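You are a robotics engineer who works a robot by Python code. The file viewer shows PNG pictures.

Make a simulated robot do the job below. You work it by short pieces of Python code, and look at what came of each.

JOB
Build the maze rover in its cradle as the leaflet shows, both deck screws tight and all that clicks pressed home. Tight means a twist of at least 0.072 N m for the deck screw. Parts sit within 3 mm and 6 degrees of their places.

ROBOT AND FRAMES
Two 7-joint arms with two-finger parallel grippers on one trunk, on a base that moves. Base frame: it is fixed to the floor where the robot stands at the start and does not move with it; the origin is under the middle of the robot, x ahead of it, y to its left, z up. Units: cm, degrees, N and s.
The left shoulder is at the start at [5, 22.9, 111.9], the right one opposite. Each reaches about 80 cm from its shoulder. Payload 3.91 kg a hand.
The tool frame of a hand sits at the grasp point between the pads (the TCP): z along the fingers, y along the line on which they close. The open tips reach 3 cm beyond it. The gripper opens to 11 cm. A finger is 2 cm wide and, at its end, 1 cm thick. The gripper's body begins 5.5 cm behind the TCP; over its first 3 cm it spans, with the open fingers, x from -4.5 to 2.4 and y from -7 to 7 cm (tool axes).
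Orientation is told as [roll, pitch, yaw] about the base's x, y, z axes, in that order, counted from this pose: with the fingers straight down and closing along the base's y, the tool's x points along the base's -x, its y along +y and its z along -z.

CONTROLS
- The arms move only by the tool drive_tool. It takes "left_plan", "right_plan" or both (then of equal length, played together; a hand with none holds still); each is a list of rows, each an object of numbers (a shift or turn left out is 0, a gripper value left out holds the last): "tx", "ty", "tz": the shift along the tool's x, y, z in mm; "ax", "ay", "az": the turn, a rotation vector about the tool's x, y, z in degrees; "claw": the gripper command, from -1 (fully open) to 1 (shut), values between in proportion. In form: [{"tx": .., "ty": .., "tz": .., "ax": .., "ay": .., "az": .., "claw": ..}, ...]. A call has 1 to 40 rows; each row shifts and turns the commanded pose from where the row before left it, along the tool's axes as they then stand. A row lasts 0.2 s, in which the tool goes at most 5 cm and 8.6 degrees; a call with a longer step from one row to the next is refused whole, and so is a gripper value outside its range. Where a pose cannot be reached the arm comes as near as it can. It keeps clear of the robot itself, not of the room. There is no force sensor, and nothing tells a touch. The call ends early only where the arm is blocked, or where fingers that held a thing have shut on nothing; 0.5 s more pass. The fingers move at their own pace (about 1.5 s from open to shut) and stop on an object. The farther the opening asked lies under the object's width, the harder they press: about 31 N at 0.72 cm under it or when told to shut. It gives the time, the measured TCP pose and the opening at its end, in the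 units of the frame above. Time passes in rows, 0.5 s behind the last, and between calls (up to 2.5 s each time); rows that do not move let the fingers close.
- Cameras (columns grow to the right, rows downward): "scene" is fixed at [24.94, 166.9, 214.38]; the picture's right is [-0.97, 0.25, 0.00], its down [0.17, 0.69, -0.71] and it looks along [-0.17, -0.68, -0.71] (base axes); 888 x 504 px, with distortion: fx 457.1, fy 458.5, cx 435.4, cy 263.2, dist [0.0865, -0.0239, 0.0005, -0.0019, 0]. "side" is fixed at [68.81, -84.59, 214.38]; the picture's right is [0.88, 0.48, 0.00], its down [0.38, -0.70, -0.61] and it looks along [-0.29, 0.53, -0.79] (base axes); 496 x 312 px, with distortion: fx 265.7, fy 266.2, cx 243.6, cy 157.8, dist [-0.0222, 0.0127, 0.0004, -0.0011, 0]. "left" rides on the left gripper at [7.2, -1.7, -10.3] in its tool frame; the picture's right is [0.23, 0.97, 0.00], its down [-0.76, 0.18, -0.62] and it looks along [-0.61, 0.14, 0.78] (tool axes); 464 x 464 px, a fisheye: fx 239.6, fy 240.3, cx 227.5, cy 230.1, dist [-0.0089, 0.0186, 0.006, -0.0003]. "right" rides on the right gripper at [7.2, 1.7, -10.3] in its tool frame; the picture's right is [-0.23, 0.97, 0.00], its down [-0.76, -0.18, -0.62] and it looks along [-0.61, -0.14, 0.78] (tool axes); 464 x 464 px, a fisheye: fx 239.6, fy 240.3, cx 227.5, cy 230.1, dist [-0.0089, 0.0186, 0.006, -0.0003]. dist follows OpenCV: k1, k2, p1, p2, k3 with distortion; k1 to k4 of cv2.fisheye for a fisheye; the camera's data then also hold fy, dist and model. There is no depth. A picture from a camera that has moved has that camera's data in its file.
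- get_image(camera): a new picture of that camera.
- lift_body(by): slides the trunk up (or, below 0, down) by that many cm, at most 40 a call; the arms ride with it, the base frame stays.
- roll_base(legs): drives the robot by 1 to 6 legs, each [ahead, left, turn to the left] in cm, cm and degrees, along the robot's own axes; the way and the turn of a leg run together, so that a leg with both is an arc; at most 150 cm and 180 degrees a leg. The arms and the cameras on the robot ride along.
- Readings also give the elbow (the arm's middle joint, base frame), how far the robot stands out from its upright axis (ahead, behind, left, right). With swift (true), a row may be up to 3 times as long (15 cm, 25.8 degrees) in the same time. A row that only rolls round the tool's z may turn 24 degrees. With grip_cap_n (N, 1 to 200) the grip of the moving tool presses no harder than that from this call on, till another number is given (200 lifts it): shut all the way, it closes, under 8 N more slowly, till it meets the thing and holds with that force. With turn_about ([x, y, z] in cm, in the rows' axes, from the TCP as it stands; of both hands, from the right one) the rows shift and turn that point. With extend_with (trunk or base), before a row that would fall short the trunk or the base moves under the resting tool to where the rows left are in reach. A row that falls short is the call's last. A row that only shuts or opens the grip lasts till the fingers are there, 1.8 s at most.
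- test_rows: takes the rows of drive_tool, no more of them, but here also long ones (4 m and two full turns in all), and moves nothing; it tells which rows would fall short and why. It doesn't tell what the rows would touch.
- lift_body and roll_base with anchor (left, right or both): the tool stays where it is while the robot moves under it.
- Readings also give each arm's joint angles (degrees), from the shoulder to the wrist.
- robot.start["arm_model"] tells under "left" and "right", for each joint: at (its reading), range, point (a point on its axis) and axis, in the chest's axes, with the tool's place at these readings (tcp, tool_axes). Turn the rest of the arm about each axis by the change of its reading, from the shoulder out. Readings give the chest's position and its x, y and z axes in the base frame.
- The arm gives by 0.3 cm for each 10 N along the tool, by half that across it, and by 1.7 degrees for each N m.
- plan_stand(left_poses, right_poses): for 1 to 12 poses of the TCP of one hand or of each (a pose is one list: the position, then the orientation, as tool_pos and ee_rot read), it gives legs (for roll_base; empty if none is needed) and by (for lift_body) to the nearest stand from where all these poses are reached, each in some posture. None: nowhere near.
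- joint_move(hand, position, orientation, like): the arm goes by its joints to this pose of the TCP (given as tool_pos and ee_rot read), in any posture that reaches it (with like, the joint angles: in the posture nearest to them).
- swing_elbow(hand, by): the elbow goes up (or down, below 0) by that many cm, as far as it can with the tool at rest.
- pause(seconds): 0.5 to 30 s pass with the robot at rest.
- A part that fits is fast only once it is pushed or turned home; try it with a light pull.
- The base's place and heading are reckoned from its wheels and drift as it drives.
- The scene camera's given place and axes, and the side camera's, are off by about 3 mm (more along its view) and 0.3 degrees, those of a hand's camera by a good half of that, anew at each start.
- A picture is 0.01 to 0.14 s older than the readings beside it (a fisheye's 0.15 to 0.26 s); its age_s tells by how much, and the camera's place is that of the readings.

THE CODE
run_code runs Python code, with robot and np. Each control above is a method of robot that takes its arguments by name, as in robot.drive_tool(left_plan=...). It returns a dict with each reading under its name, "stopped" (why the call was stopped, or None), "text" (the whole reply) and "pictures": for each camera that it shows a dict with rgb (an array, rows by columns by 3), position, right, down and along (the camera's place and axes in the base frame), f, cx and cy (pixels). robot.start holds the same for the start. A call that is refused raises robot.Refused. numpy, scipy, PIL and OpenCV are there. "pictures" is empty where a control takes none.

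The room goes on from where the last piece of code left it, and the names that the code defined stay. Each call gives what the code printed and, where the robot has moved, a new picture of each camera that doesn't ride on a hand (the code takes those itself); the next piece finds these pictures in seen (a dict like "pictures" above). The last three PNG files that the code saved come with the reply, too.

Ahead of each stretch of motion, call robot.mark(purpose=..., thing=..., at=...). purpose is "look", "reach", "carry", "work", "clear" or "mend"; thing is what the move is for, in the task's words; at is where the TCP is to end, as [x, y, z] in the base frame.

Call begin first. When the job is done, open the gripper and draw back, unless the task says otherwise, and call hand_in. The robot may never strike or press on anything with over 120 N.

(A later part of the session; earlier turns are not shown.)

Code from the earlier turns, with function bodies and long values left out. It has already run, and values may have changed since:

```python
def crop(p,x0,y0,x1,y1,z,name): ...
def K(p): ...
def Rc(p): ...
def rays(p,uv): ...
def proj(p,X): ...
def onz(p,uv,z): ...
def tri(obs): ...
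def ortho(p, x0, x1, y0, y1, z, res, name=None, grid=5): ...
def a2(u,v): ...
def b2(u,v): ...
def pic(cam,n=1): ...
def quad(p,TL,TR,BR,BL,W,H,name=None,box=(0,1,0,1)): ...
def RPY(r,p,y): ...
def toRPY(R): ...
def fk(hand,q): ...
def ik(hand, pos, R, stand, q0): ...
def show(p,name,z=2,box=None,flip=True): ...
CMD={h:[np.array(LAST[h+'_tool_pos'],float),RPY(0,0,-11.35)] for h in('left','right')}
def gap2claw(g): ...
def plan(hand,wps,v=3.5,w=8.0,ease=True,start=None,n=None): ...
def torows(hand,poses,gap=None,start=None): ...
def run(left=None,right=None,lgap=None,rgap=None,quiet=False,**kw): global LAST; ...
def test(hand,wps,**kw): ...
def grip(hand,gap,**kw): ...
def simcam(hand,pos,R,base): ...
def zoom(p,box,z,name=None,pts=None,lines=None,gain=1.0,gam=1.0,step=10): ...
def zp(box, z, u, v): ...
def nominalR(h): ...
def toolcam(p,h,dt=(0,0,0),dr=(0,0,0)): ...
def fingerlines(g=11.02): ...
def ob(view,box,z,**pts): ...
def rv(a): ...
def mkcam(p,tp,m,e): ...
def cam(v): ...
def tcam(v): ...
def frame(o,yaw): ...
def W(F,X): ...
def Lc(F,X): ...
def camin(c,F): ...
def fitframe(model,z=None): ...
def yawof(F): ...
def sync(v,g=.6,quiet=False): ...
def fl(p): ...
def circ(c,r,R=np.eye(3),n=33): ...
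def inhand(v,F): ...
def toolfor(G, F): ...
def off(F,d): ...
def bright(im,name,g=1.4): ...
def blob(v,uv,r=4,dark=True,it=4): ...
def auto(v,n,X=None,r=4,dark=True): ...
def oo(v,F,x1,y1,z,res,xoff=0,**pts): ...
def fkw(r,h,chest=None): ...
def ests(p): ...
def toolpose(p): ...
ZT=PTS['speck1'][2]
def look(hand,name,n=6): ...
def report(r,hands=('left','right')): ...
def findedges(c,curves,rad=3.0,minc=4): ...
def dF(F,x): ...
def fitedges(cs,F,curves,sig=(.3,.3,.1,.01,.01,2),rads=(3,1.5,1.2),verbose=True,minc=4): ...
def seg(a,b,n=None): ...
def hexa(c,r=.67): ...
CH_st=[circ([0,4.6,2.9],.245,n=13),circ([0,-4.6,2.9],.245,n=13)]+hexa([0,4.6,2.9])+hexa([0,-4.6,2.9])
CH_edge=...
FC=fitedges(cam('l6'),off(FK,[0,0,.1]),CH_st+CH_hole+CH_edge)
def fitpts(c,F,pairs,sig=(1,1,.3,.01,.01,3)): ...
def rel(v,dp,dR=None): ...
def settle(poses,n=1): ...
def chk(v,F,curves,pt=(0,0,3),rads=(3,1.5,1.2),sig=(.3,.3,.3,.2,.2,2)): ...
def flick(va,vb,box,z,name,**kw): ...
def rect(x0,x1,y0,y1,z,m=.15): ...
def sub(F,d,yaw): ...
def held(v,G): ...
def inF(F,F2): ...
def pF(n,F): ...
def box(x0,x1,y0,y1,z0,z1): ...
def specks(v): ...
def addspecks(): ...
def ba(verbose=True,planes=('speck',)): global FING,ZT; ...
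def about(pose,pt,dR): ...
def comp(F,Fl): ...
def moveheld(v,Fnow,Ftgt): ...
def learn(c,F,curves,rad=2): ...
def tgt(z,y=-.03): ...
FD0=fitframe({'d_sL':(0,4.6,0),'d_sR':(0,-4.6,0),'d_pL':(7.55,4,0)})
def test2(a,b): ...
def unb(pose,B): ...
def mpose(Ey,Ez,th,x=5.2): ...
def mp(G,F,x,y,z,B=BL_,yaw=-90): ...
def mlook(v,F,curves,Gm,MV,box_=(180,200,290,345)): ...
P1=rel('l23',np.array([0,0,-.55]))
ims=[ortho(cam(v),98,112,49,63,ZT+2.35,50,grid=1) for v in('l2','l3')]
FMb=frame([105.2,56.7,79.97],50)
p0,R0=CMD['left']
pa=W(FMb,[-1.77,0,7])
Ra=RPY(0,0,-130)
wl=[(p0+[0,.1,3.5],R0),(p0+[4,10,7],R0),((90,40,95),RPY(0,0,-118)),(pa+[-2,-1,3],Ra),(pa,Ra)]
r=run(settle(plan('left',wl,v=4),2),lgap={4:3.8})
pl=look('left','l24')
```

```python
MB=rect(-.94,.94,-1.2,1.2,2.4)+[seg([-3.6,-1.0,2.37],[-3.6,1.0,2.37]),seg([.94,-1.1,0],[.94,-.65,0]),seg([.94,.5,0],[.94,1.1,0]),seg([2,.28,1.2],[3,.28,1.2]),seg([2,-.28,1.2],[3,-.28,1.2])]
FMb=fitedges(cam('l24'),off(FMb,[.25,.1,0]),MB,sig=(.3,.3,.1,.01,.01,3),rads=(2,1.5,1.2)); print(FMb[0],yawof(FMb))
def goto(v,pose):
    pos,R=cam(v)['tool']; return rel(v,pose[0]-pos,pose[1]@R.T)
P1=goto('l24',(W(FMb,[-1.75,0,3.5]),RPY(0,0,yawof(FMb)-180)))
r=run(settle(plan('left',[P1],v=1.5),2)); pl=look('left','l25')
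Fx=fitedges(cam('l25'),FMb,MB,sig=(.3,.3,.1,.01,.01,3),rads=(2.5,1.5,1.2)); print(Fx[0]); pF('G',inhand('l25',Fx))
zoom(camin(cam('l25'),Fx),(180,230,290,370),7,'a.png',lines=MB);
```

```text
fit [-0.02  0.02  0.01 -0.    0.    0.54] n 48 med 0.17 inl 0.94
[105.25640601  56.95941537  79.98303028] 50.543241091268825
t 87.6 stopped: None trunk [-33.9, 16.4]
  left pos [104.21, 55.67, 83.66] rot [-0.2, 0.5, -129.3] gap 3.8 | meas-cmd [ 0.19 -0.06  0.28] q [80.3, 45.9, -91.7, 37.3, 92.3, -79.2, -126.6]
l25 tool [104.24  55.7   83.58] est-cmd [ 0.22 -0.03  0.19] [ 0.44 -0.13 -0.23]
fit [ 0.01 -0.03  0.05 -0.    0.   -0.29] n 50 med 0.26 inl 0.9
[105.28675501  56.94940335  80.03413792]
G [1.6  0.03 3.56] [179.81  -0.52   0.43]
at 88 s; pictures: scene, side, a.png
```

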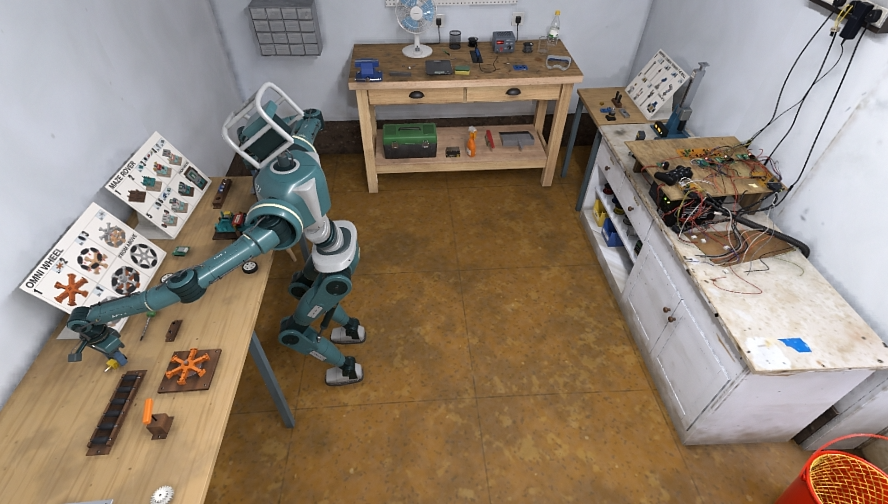

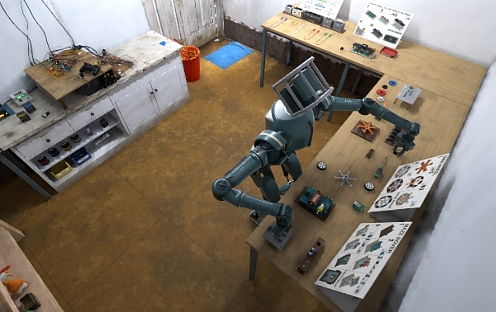

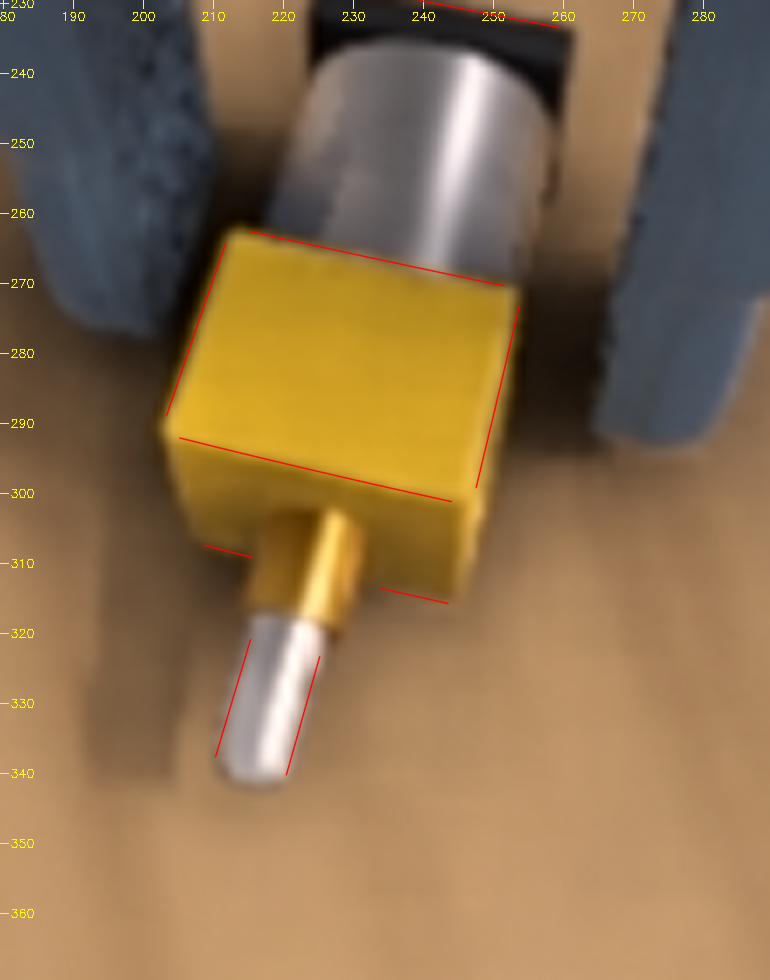

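```python
P1=rel('l25',Fx[1]@[-.19,0,0])
r=run([P1,P1],lgap={1:0}); pl=look('left','l26')
MBV=[MB[0][2:],MB[1],MB[2][3:],MB[3][2:],MB[4][3:]]+MB[5:]
Fx=fitedges(cam('l26'),frame([Fx[0][0],Fx[0][1],80.0],yawof(Fx)),MBV,sig=(.3,.3,.03,.01,.01,3),rads=(2.5,1.5,1.2)); Gm=inhand('l26',Fx); pF('G',Gm)
assert 1.66<Gm[0][0]<1.92
Fc=frame(W(FC,[-.03,-.1,.09]),-12.15)
p0,R0=CMD['left']; p1,R1=mp(Gm,Fc,5.2,4.12,2.3,yaw=90,B=(np.array([0.02,.07,-.12]),np.array([.05,-.1,0])))
wl=[(p0+[-.3,-.2,4],R0),(p0+[-8,-5,9.5],R0),(p1+[3,9,4],R1),(p1+[0,.3,2.5],R1),(p1,R1)]
test('left',wl)
robot.mark(purpose='carry',thing='the second motor',at=fl(p1-[0,0,2]))
r=run(settle(plan('left',wl,v=4),2))
CH_O=CH_st+CH_edge[:4]+[seg([8.2,2.6,.3],[8.2,3.2,.3])]
Fl,Fq=mlook('l27',Fc,CH_O,Gm,MBV,box_=(160,200,350,385))
```

```text
t 88.3 stopped: None trunk [-33.9, 16.4]
  left pos [104.02, 55.65, 83.57] rot [-0.2, 0.5, -129.3] gap 2.33 | meas-cmd [0.12 0.07 0.19] q [80.3, 46.4, -91.7, 38.4, 92.2, -79.1, -126.0]
l26 tool [104.1   55.61  83.58] est-cmd [0.2  0.03 0.2 ] [ 0.39 -0.17 -0.2 ]
fit [-0.05  0.09  0.   -0.    0.   -0.12] n 38 med 0.26 inl 0.87
G [ 1.71 -0.01  3.59] [179.87  -0.5    0.57]
every row is in reach
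t 93.0 stopped: None trunk [-33.9, 16.4]
  left pos [74.18, -2.91, 89.21] rot [-0.1, 0.8, -101.7] gap 2.32 | meas-cmd [-0.04  0.08 -0.38] q [89.0, -8.2, -95.7, 79.2, 90.2, -85.1, -2.9]
l27 tool [74.15 -2.9  89.27] est-cmd [-0.08  0.09 -0.32] [ 0.27 -0.11 -0.13]
fit [-0.01  0.12 -0.02  0.01  0.01  0.09] n 108 med 0.18 inl 0.85
 chassis vs FC [-0.03  0.02  0.07] -12.06  tip in chassis [5.14 2.29 2.7 ]
fit [ 0.01 -0.02  0.04  0.    0.89  0.23] n 34 med 0.15 inl 0.97
slip [ 0.01 -0.02  0.04] [0.   0.89 0.23]
m [5.14 4.02 2.17] [ 0.03  0.68 90.02]
[[5.14, 0.42, 2.21], [5.14, 4.95, 2.16]]
at 93 s; pictures: scene, side, a.png
```

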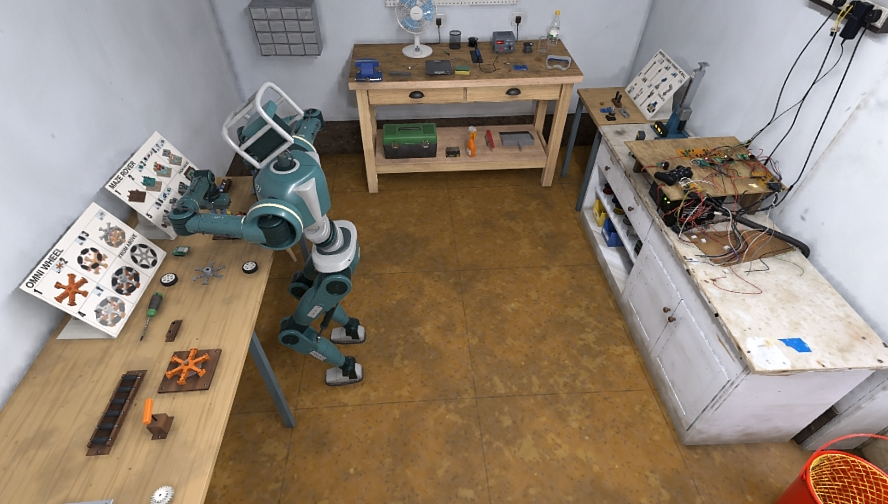

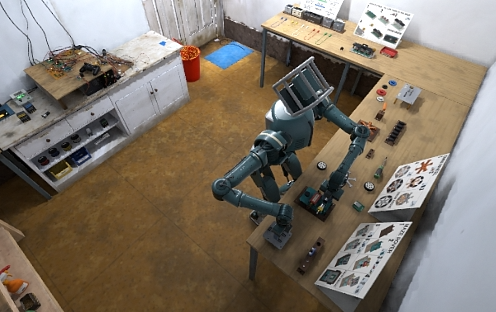

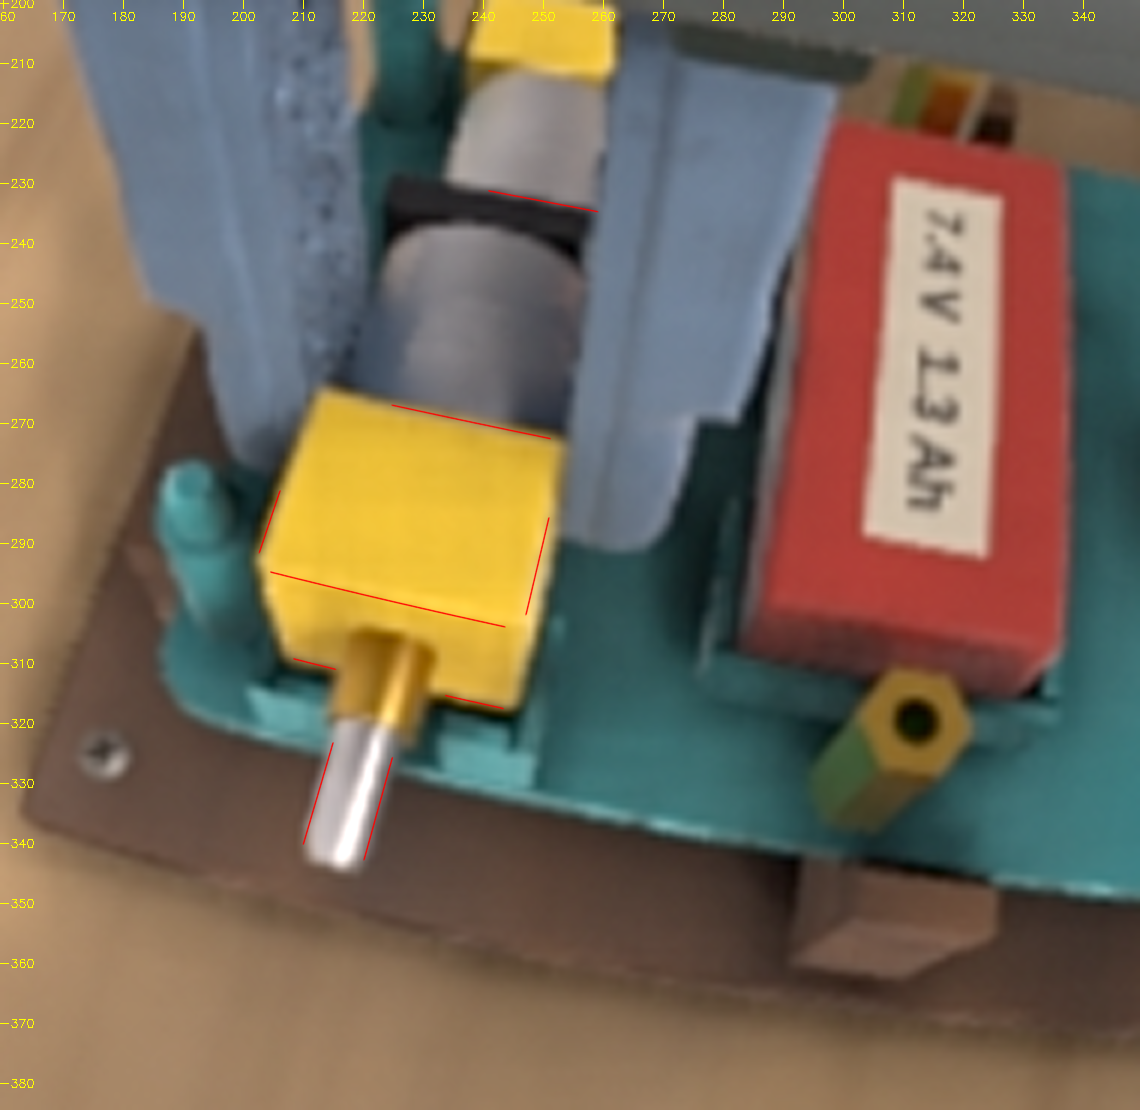

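```python
CH_O=CH_st[:1]+CH_st[2:8]+CH_edge[:4]
MB2=learn(tcam('l27'),Gm,MBV[:5]+MBV[7:])
d=Fl[1]@[.06,.09,0]; bx_=(160,200,350,385)
r=run(settle([rel('l27',d+[0,0,-z]) for z in(0.05,.3,.65)],2))
Fl2,Fq=mlook('l28',Fl,CH_O,Gm,MB2,bx_)
if Fq[0][2]<1.62 and abs(Fq[1][2,0])<.03:
    r=run(settle([rel('l28',Fl[1]@[0,-.03,-z]) for z in(.5,)],2)); Fl2,Fq=mlook('l29',Fl2,CH_O,Gm,MB2,bx_)
    if Fq[0][2]<1.15 and abs(Fq[1][2,0])<.03:
        z=Fq[0][2]-.27
        r=run(settle([rel('l29',np.array([0,0,-z*k])) for k in(.6,1)],2)); Fl2,Fq=mlook('l30',Fl2,CH_O,Gm,MB2,bx_)
```

```text
t 94.1 stopped: None trunk [-33.9, 16.4]
  left pos [74.28, -2.72, 88.73] rot [-0.1, 0.8, -101.7] gap 2.32 | meas-cmd [-0.02  0.2  -0.21] q [88.6, -7.9, -96.0, 79.1, 89.8, -84.7, -3.2]
l28 tool [74.41 -2.73 88.76] est-cmd [ 0.11  0.19 -0.18] [ 0.26 -0.13 -0.16]
fit [0.1  0.05 0.04 0.03 0.   0.04] n 97 med 0.17 inl 0.88
 chassis vs FC [0.07 0.07 0.11] -12.01  tip in chassis [5.27 2.47 2.15]
fit [ 0.01 -0.   -0.   -0.   -0.23  0.01] n 32 med 0.22 inl 0.91
slip [ 0.01 -0.   -0.  ] [-0.   -0.23  0.01]
m [5.25 4.19 1.58] [-0.   -0.41 89.72]
[[5.23, 0.59, 1.55], [5.25, 5.12, 1.58]]
t 94.8 stopped: None trunk [-33.9, 16.4]
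  left pos [74.27, -2.72, 88.69] rot [-0.1, 0.9, -101.8] gap 2.32 | meas-cmd [-0.02  0.23  0.25] q [88.5, -8.2, -96.1, 78.8, 89.7, -84.9, -3.3]
l29 tool [74.3  -2.77 88.75] est-cmd [0.01 0.18 0.32] [ 0.46 -0.24 -0.2 ]
fit [-0.07 -0.04  0.11 -0.04 -0.01 -0.08] n 98 med 0.18 inl 0.88
 chassis vs FC [-0.    0.03  0.22] -12.09  tip in chassis [5.24 2.46 2.04]
fit [ 0.   -0.01 -0.   -0.   -0.03  0.05] n 34 med 0.23 inl 0.91
slip [ 0.   -0.01 -0.  ] [-0.   -0.03  0.05]
m [5.22 4.18 1.47] [-0.05 -0.47 89.79]
[[5.2, 0.58, 1.44], [5.22, 5.11, 1.48]]
at 95 s; pictures: scene, side, a.png
```

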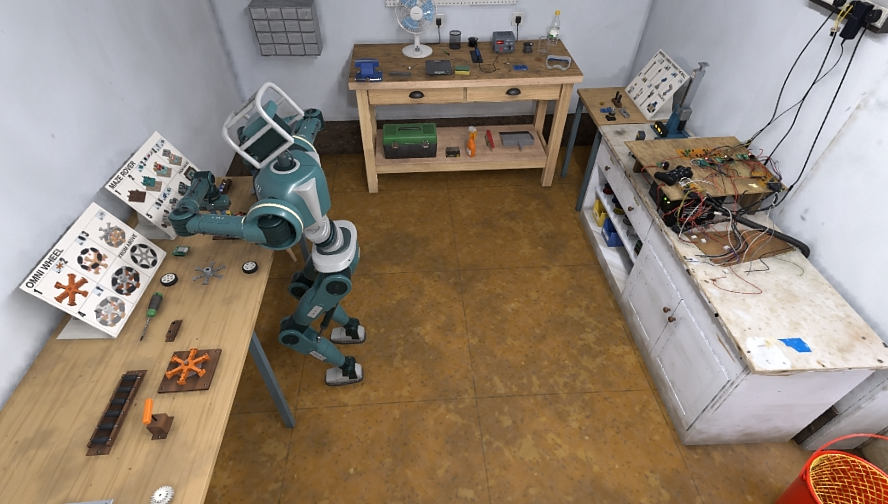

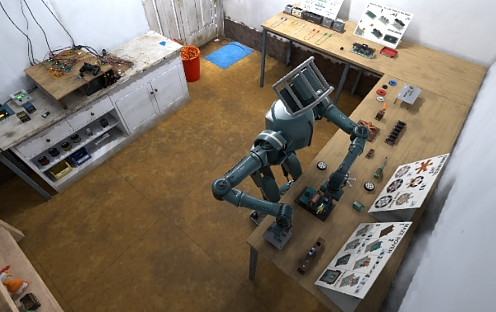

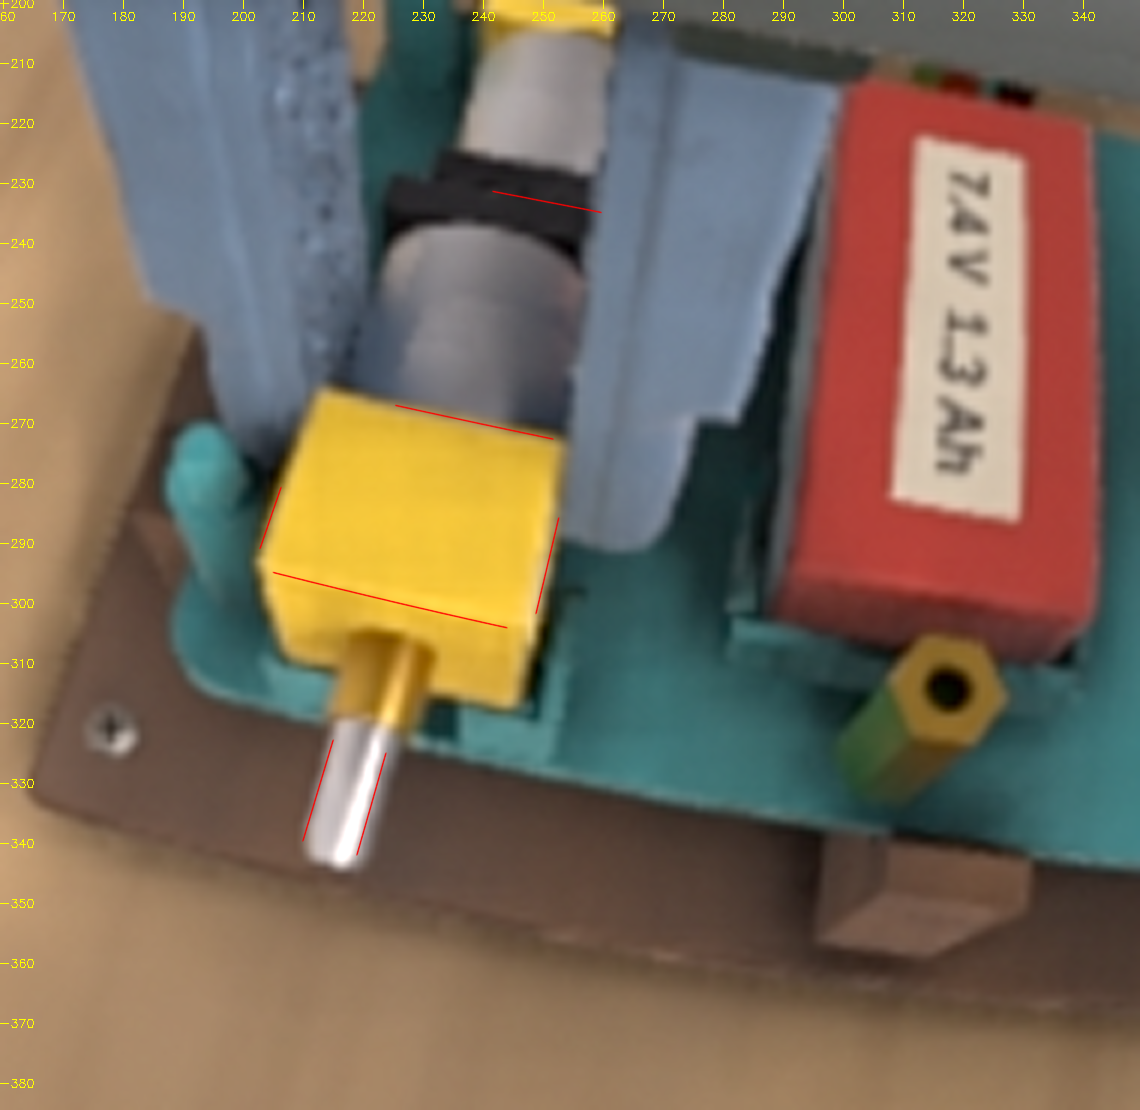

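```python
d=Fl[1]@[-.03,-.15,0]
r=run(settle([rel('l29',np.array([0,0,.55])),rel('l29',d+[0,0,.55]),rel('l29',d+[0,0,.35]),rel('l29',d+[0,0,-.05])],2)); Fl2,Fq=mlook('l30',Fl2,CH_O,Gm,MB2,bx_)
if Fq[0][2]<1.15 and abs(Fq[1][2,0])<.03:
    z=Fq[0][2]-.2
    r=run(settle([rel('l30',np.array([0,0,-z*k])) for k in(.6,1)],2)); Fl2,Fq=mlook('l31',Fl2,CH_O,Gm,MB2,bx_)
```

```text
t 96.1 stopped: None trunk [-33.9, 16.4]
  left pos [74.17, -3.02, 88.23] rot [-0.3, 0.7, -101.7] gap 2.32 | meas-cmd [-0.06  0.07 -0.16] q [87.8, -8.4, -96.3, 78.6, 89.4, -84.4, -3.3]
l30 tool [74.22 -3.02 88.24] est-cmd [-0.02  0.07 -0.14] [ 0.25  0.04 -0.17]
fit [ 0.03 -0.04 -0.06  0.05 -0.02  0.22] n 93 med 0.12 inl 0.87
 chassis vs FC [ 0.02 -0.01  0.16] -11.87  tip in chassis [5.18 2.21 1.58]
fit [-0.02 -0.01 -0.   -0.    0.38  0.01] n 33 med 0.18 inl 0.97
slip [-0.02 -0.01 -0.  ] [0.   0.38 0.01]
m [5.16 3.9  1.  ] [ 0.2   0.26 89.56]
[[5.13, 0.3, 1.02], [5.17, 4.83, 1.0]]
t 97.0 stopped: None trunk [-33.9, 16.4]
  left pos [74.13, -2.99, 87.5] rot [-0.3, 0.6, -101.8] gap 2.32 | meas-cmd [-0.1   0.1  -0.08] q [87.0, -8.4, -96.8, 78.4, 88.7, -83.7, -3.5]
l31 tool [74.2  -3.   87.51] est-cmd [-0.03  0.09 -0.08] [ 0.14  0.09 -0.24]
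fit [-0.14 -0.07 -0.19  0.21  0.12 -0.3 ] n 91 med 0.33 inl 0.79
 chassis vs FC [-0.12 -0.08 -0.03] -12.17  tip in chassis [5.28 2.31 1.04]
fit [-0.05 -0.02 -0.02 -0.    1.05  0.1 ] n 33 med 0.19 inl 0.88
slip [-0.05 -0.02 -0.02] [0.   1.05 0.1 ]
m [5.27 3.97 0.44] [ 0.1   1.25 89.88]
[[5.26, 0.37, 0.52], [5.27, 4.9, 0.42]]
at 97 s; pictures: scene, side, a.png
```

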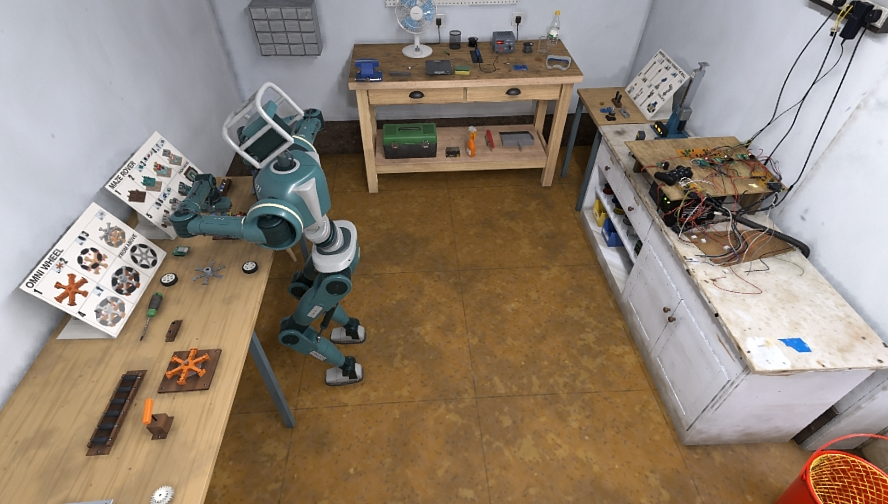

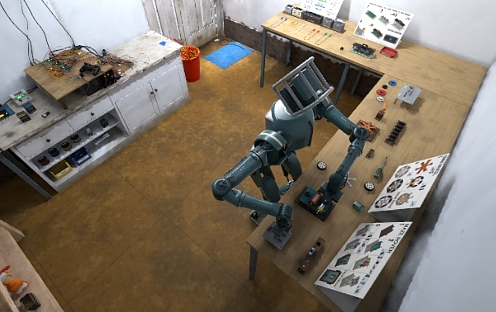

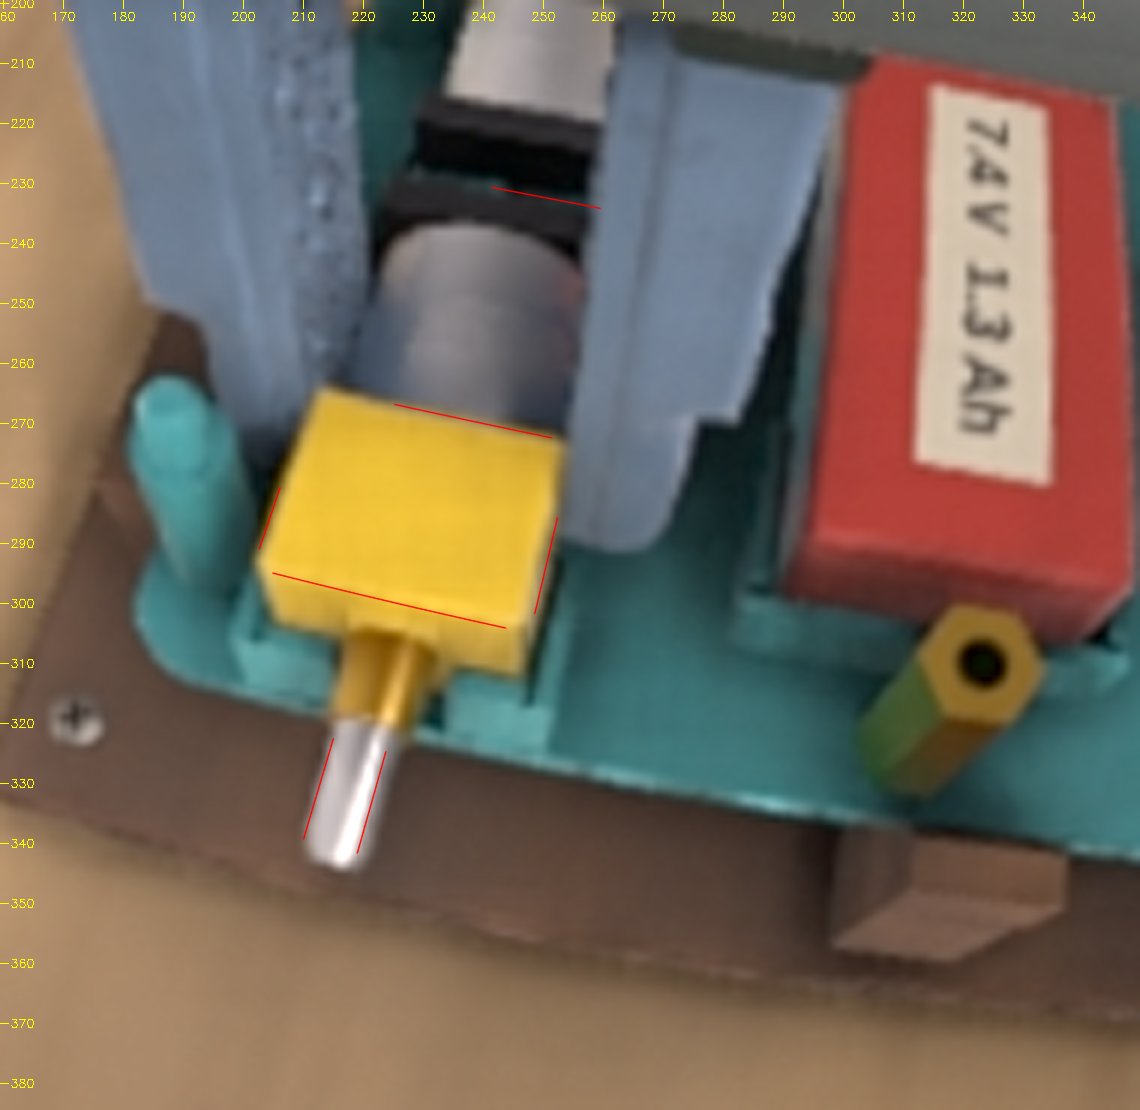

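```python
robot.mark(purpose='work',thing='the second motor',at=fl(CMD['left'][0]))
P0=rel('l31',np.array([0,0,-.03]))
r=run([rel('l31',np.array([0,0,-.45]))]*2+[P0,P0],lgap={3:3.0}); pl=look('left','l32')
zoom(pl,(160,190,350,385),4,'c.png')
FS0=frame([99.2,48.9,80],84)
bright(np.hstack([ortho(camin(cam(v),FS0),-23,2,-3.5,3.5,1.4,42,grid=1) for v in('l0','l1','l8','l9','r0')]),'a.png',1.1)
print([camin(cam(v),FS0)['position'].round(1) for v in('l0','l1','l8','l9','r0')])
bright(np.hstack([ortho(camin(cam(v),FD0),-5,10,-7,7,0,55,grid=1) for v in('r29','r3')]),'b.png',1.4)
print([camin(cam(v),FD0)['position'].round(1) for v in('r29','r3')])
```

```text
t 98.1 stopped: None trunk [-33.9, 16.4]
  left pos [74.29, -3.03, 87.43] rot [-0.1, 0.7, -101.8] gap 3.0 | meas-cmd [ 0.06  0.06 -0.12] q [87.9, -8.5, -97.9, 78.5, 89.5, -82.8, -3.2]
l32 tool [74.3  -2.96 87.43] est-cmd [ 0.07  0.13 -0.12] [ 0.16 -0.17 -0.2 ]
[array([-29. ,  30.2,  45.6]), array([-10.3,  20.1,  26.3]), array([-5.8, 12.3, 17.1]), array([-6.7, 12.2, 13.8]), array([-54.1,  34.2,  45.6])]
[array([-3.7,  1.7, 17.9]), array([22.4, 17.7, 22.7])]
at 98 s; pictures: scene, side, c.png, a.png, b.png
```

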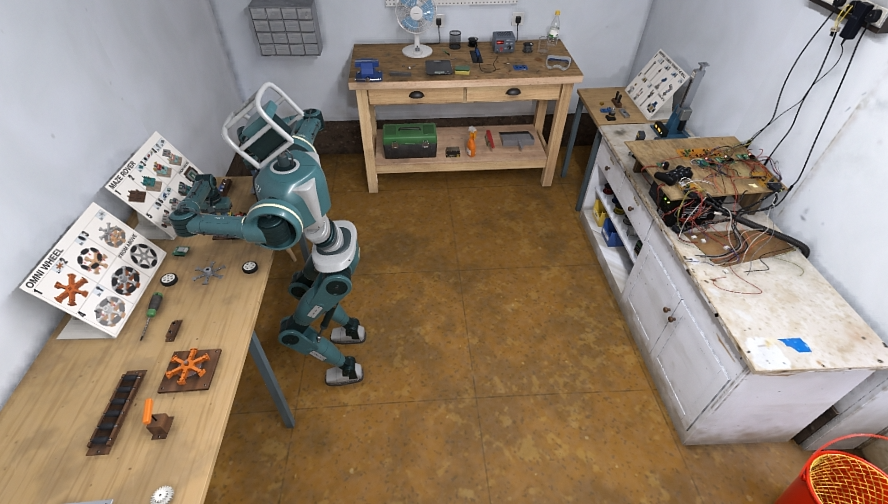

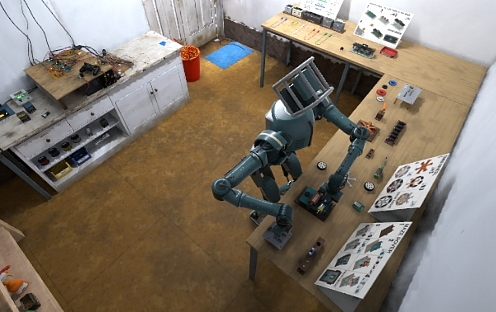

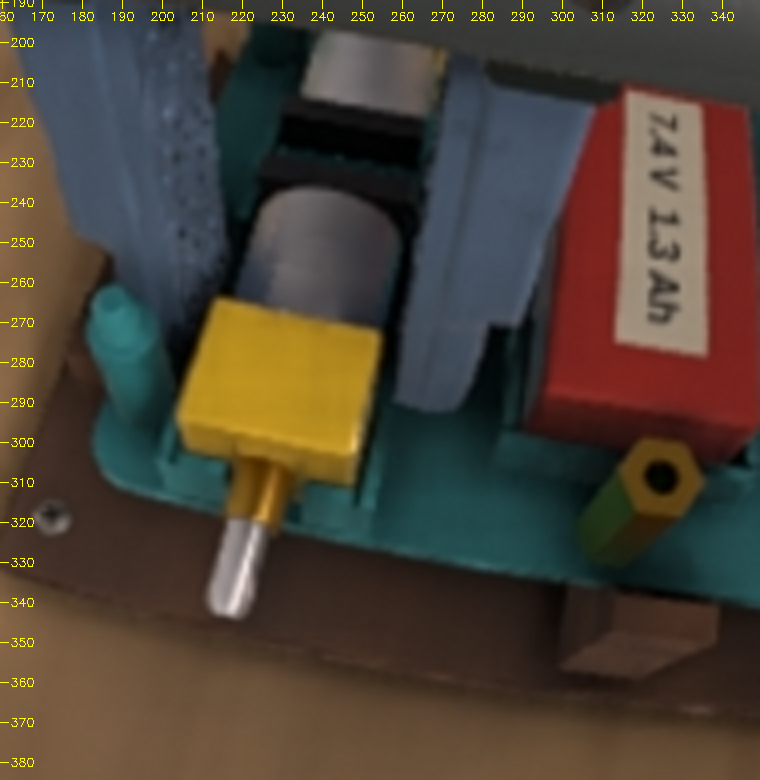

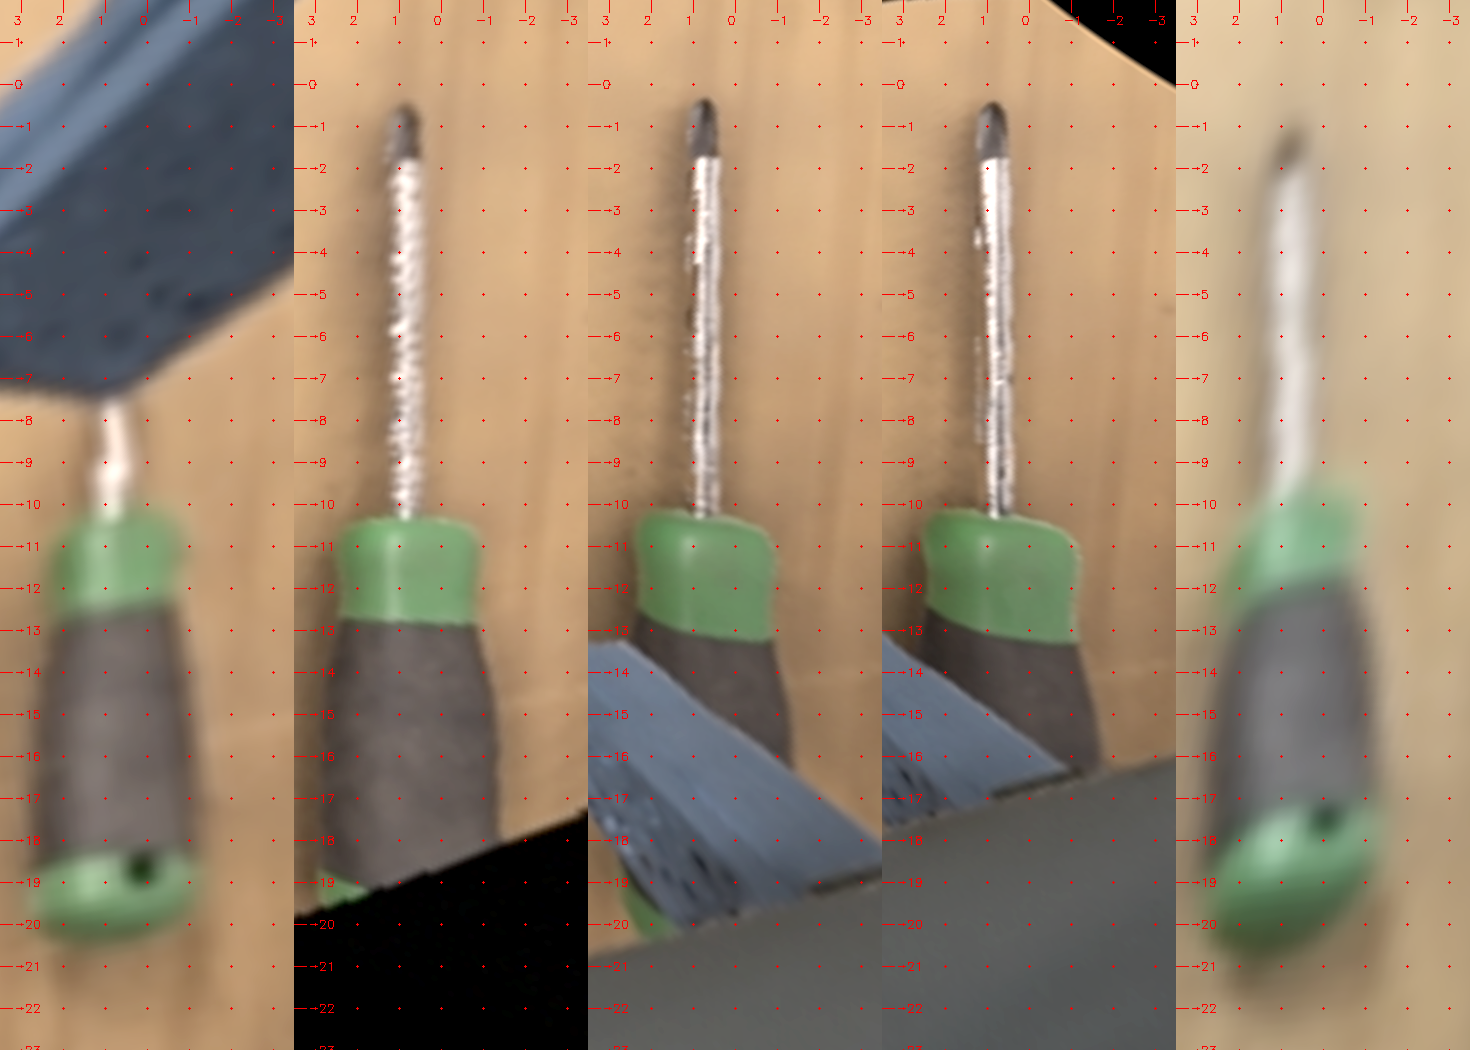

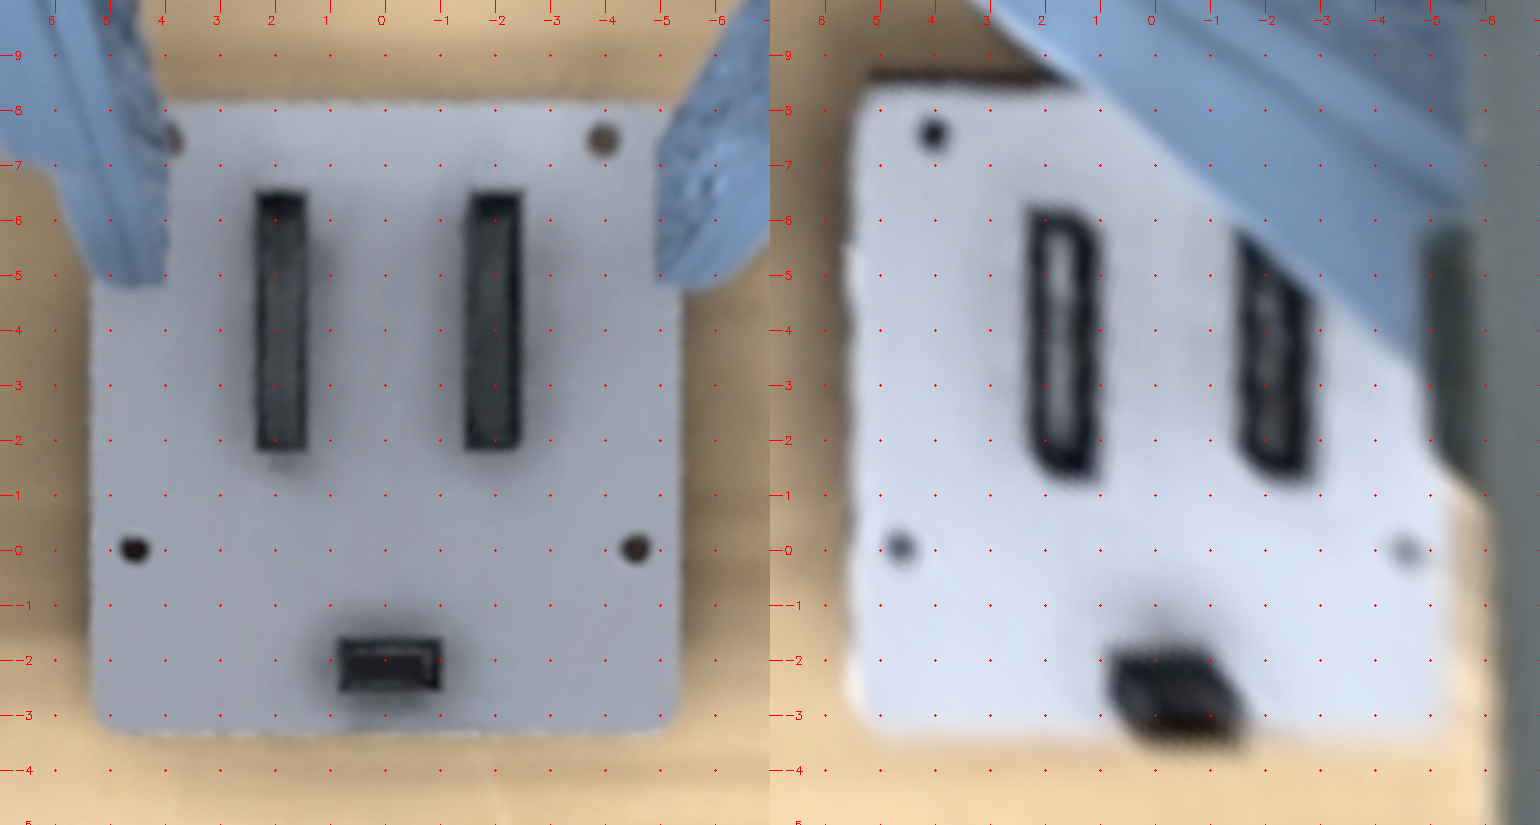

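```python
DK=[circ([0,4.6,0],.245,n=13),circ([0,-4.6,0],.245,n=13),seg([-3.33,-4.5,0],[-3.33,4.5,0]),seg([-2.5,5.4,0],[3,5.4,0]),seg([-2.5,-5.4,0],[3,-5.4,0]),seg([8.2,-2,0],[8.2,2,0])]
FD=fitedges(cam('r29'),off(FD0,[0,0,-.1]),DK,sig=(.3,.3,.3,.1,.1,2)); print(FD[0],yawof(FD))
SD0=W(FS0,[-.1,-.05,.25]); u_=W(FS0,[-16,.85,1.5])-SD0; u_/=np.linalg.norm(u_); print(SD0,u_)
ps_=SD0+u_*11.5+[0,0,6.5]; Rs=RPY(0,0,np.degrees(np.arctan2(u_[1],u_[0])))
p0,R0=CMD['left']
wl=[(p0+[0,0,3.8],R0),(p0+[4,9,7],R0),(ps_+[-3,-4,3],Rs),(ps_,Rs)]
P1=goto('r29',(W(FD,[3.4,0,2.89+.25]),RPY(0,0,yawof(FD))))
a=settle(plan('left',wl,v=4),2); b=plan('right',[P1],v=1.2)
if test2(a,b):
    robot.mark(purpose='reach',thing='the deck',at=fl(P1[0]))
    r=run(a,b,lgap={4:4.5},rgap=5.8); pl=look('left','l33'); pr=look('right','r30')
    FD2=fitedges(cam('r30'),FD,DK,sig=(.3,.3,.3,.1,.1,2)); print(FD2[0]); pF('G',inhand('r30',FD2))
    zoom(camin(cam('r30'),FD2),(120,190,370,430),5,'a.png',lines=DK+box(1.8,6.25,1.45,2.3,0,.55)+box(1.8,6.25,-2.3,-1.45,0,.55),gam=.8,gain=1.3); show(pl,'b.png')
```

```text
fit [ 0.   -0.02 -0.03  0.   -0.01  0.09] n 122 med 0.15 inl 0.99
[ 55.88708799 -31.08216096  82.36656691] -11.242466067426308
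[99.23927325 48.79532139 80.25      ] [-0.16007281 -0.98399879  0.07825004]
every row is in reach
t 101.6 stopped: None trunk [-33.9, 16.4]
  left pos [97.37, 37.49, 87.61] rot [0.1, 0.0, -99.3] gap 4.5 | meas-cmd [-0.03  0.01 -0.04] q [87.3, 48.4, -95.5, 79.3, 89.6, -82.2, -57.1]
  right pos [59.2, -31.75, 85.66] rot [-0.1, -0.1, -11.5] gap 5.81 | meas-cmd [-0.07  0.07 -0.01] q [98.7, 99.3, -112.5, 121.1, -98.6, 78.9, -157.0]
l33 tool [97.5  37.48 87.63] est-cmd [ 0.1   0.   -0.02] [-0.02 -0.09 -0.18]
r30 tool [ 59.33 -31.83  85.59] est-cmd [ 0.06 -0.01 -0.08] [ 0.1  -0.14  0.06]
fit [ 0.02 -0.08  0.01  0.01 -0.05 -0.11] n 122 med 0.29 inl 0.91
[ 55.88955868 -31.1683771   82.37881369]
G [ 3.5  -0.03  3.21] [-179.9     0.01  179.93]
at 102 s; pictures: scene, side, a.png, b.png
```

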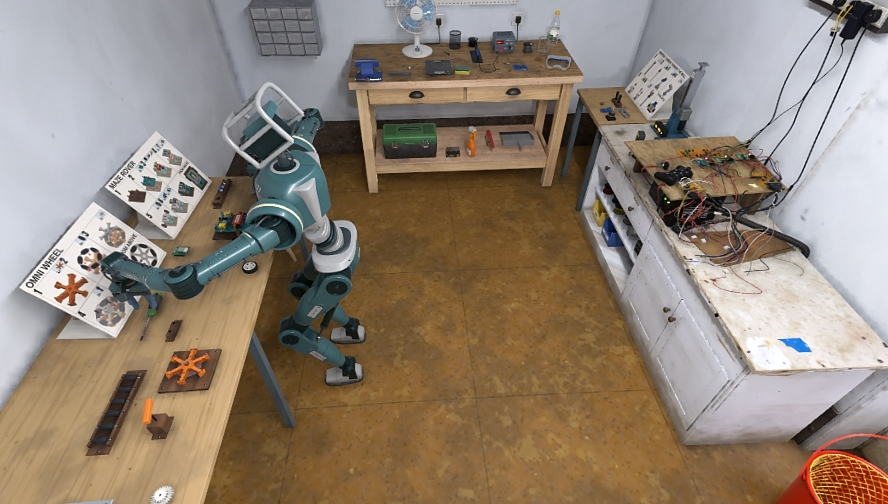

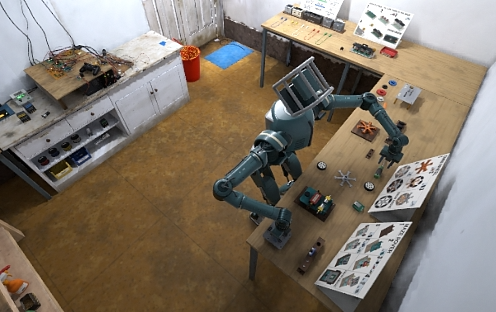

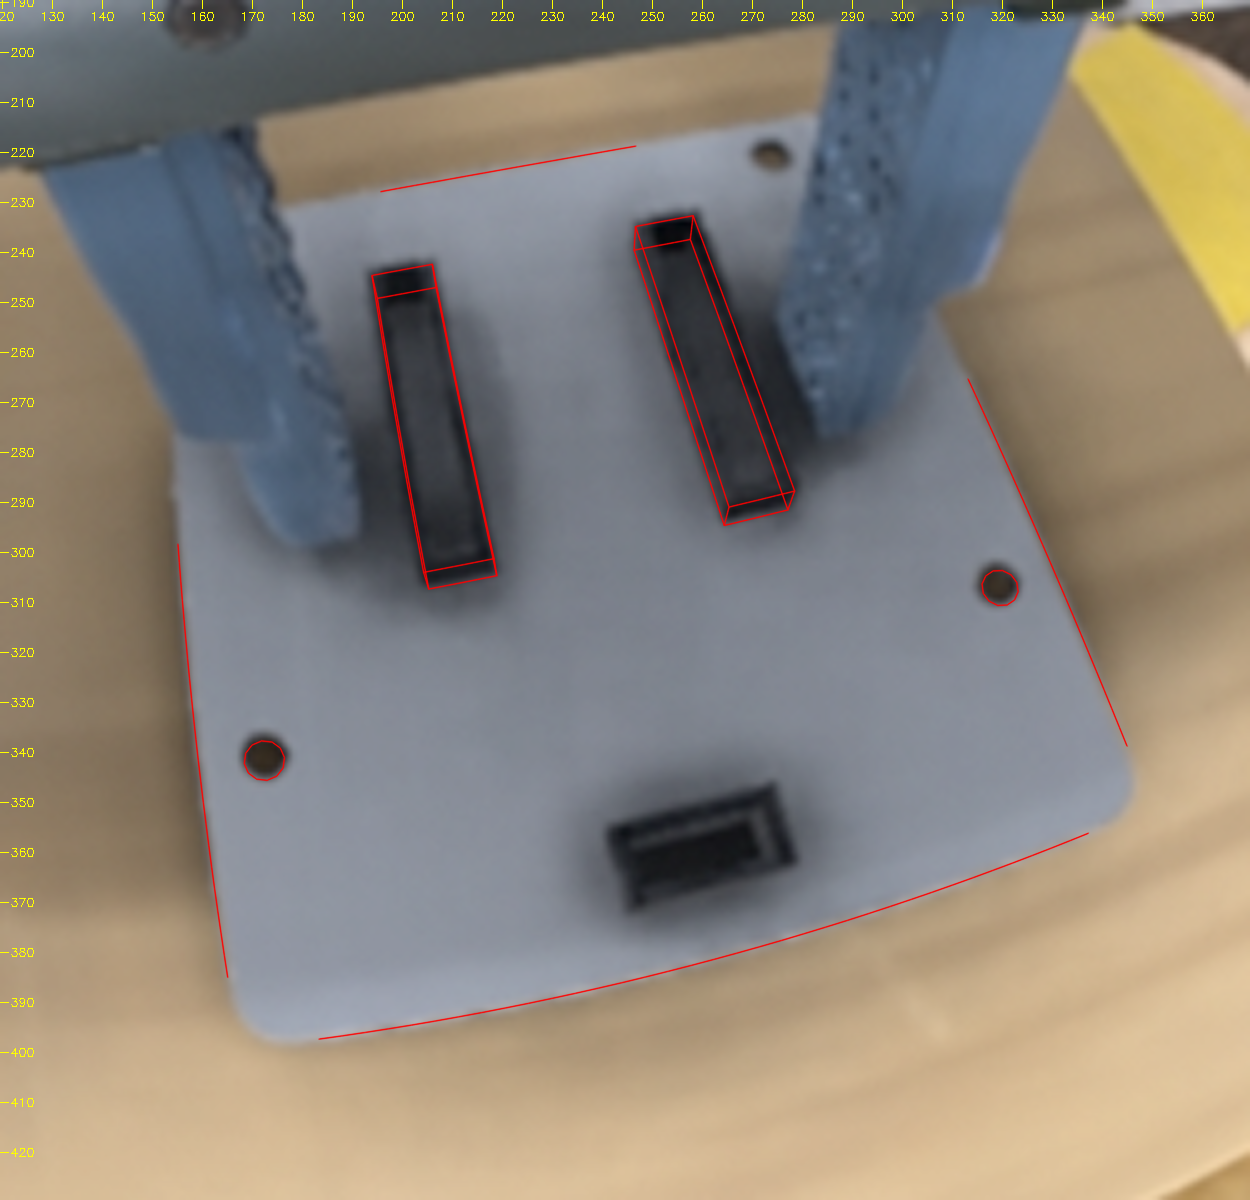

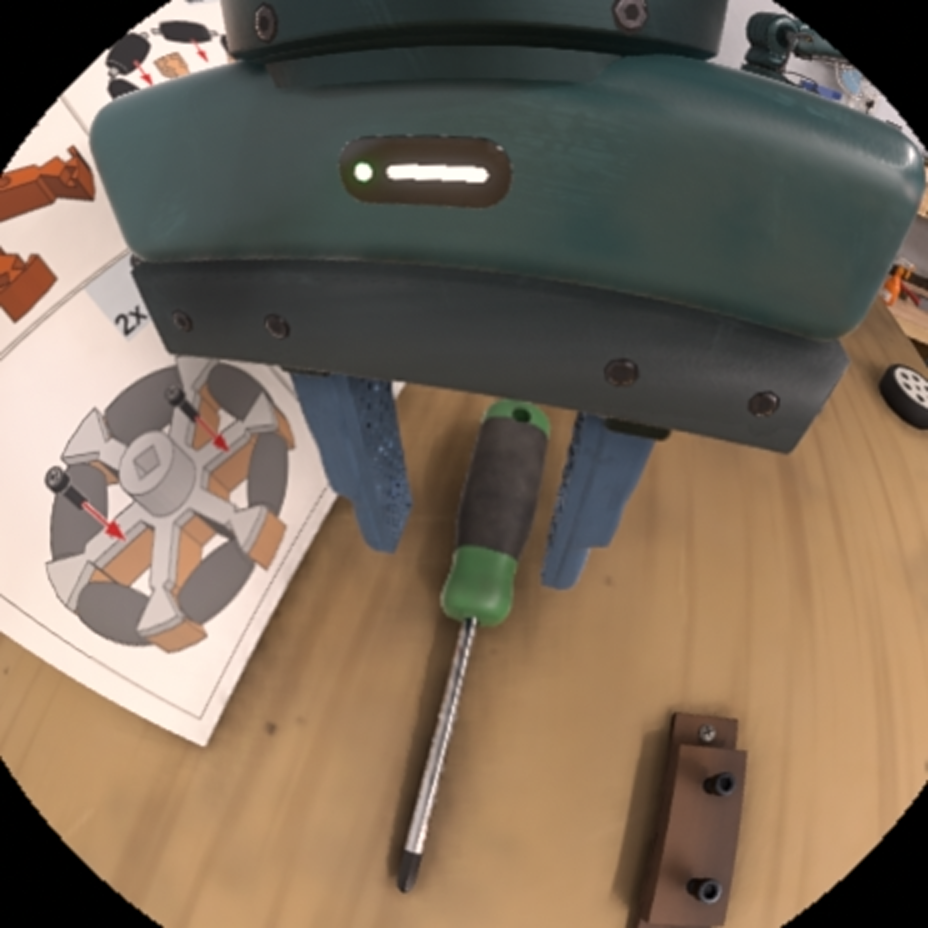

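```python
P1=rel('r30',np.array([0,0,-.2]))
r=run(None,[P1,P1],rgap={1:0}); pr=look('right','r31')
FD3=fitedges(cam('r31'),FD2,DK,sig=(.3,.3,.3,.1,.1,2)); Gd=inhand('r31',FD3); pF('G',Gd)
assert 4.3<r['right_finger_gap']<4.8
Fc=frame(W(FC,[0,-.02,.13]),-11.95); BR_=(np.array([.05,0,-.08]),np.array([.1,-.15,0]))
p0,R0=CMD['right']; p1,R1=unb(toolfor(Gd,off(Fc,[0,0,4.35])),BR_)
wr=[(p0+[0,.2,3.5],R0),(p0+[2,6,7],R0),(p1+[-1,-3,2.3],R1),(p1,R1)]
test('right',wr)
robot.mark(purpose='carry',thing='the deck',at=fl(p1-[0,0,1.15]))
r=run(None,settle(plan('right',wr,v=3),2)); pr=look('right','r32')
CH_F=[seg([-7,-4.3,.3],[-7,4.3,.3]),seg([-6.2,5.4,.3],[-3.6,5.4,.3]),seg([-6.2,-5.4,.3],[-3.6,-5.4,.3]),circ([-5.1,0,1.3],1.47,n=49)[6:43]]
Fr=chk('r32',Fc,CH_F); G=fitedges(tcam('r32'),Gd,DK,sig=(.3,.3,.1,.5,1,2)); pF('slip',inF(Gd,G)); pF('deck',inF(Fr,held('r32',G)))
zoom(camin(cam('r32'),Fr),(100,190,390,464),4,'a.png',lines={0:[W(inF(Fr,held('r32',G)),c) for c in DK],1:CH_F},gam=.8,gain=1.2);
```

```text
t 102.8 stopped: None trunk [-33.9, 16.4]
  right pos [59.37, -31.86, 85.36] rot [-0.1, -0.1, -11.5] gap 4.67 | meas-cmd [ 0.1  -0.04 -0.11] q [98.4, 99.1, -112.6, 120.8, -98.7, 78.5, -157.0]
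r31 tool [ 59.39 -31.86  85.36] est-cmd [ 0.12 -0.04 -0.11] [ 0.08 -0.1   0.01]
fit [ 0.08 -0.01 -0.03  0.01 -0.05 -0.05] n 122 med 0.29 inl 0.89
G [ 3.48 -0.02  3.01] [-179.86    0.1   179.93]
every row is in reach
t 106.1 stopped: None trunk [-33.9, 16.4]
  right pos [72.07, -4.65, 90.92] rot [-0.3, 0.1, -12.0] gap 4.67 | meas-cmd [ 0.04  0.13 -0.14] q [98.7, 44.8, -103.8, 122.2, -88.8, 80.6, -102.8]
r32 tool [72.07 -4.73 90.94] est-cmd [ 0.03  0.05 -0.12] [-0.09 -0.14  0.05]
fit [-0.01 -0.11 -0.04  0.04 -0.01 -0.01] n 91 med 0.17 inl 0.96
 chassis vs FC [-0.01 -0.13  0.09] -11.96  tip in chassis [3.47 0.17 4.35]
fit [-0.01 -0.   -0.02  0.17 -0.36 -0.11] n 119 med 0.16 inl 0.92
slip [-0.01 -0.   -0.02] [ 0.17 -0.36 -0.11]
deck [-0.02  0.15  4.33] [-0.06 -0.38 -0.05]
at 106 s; pictures: scene, side, a.png
```

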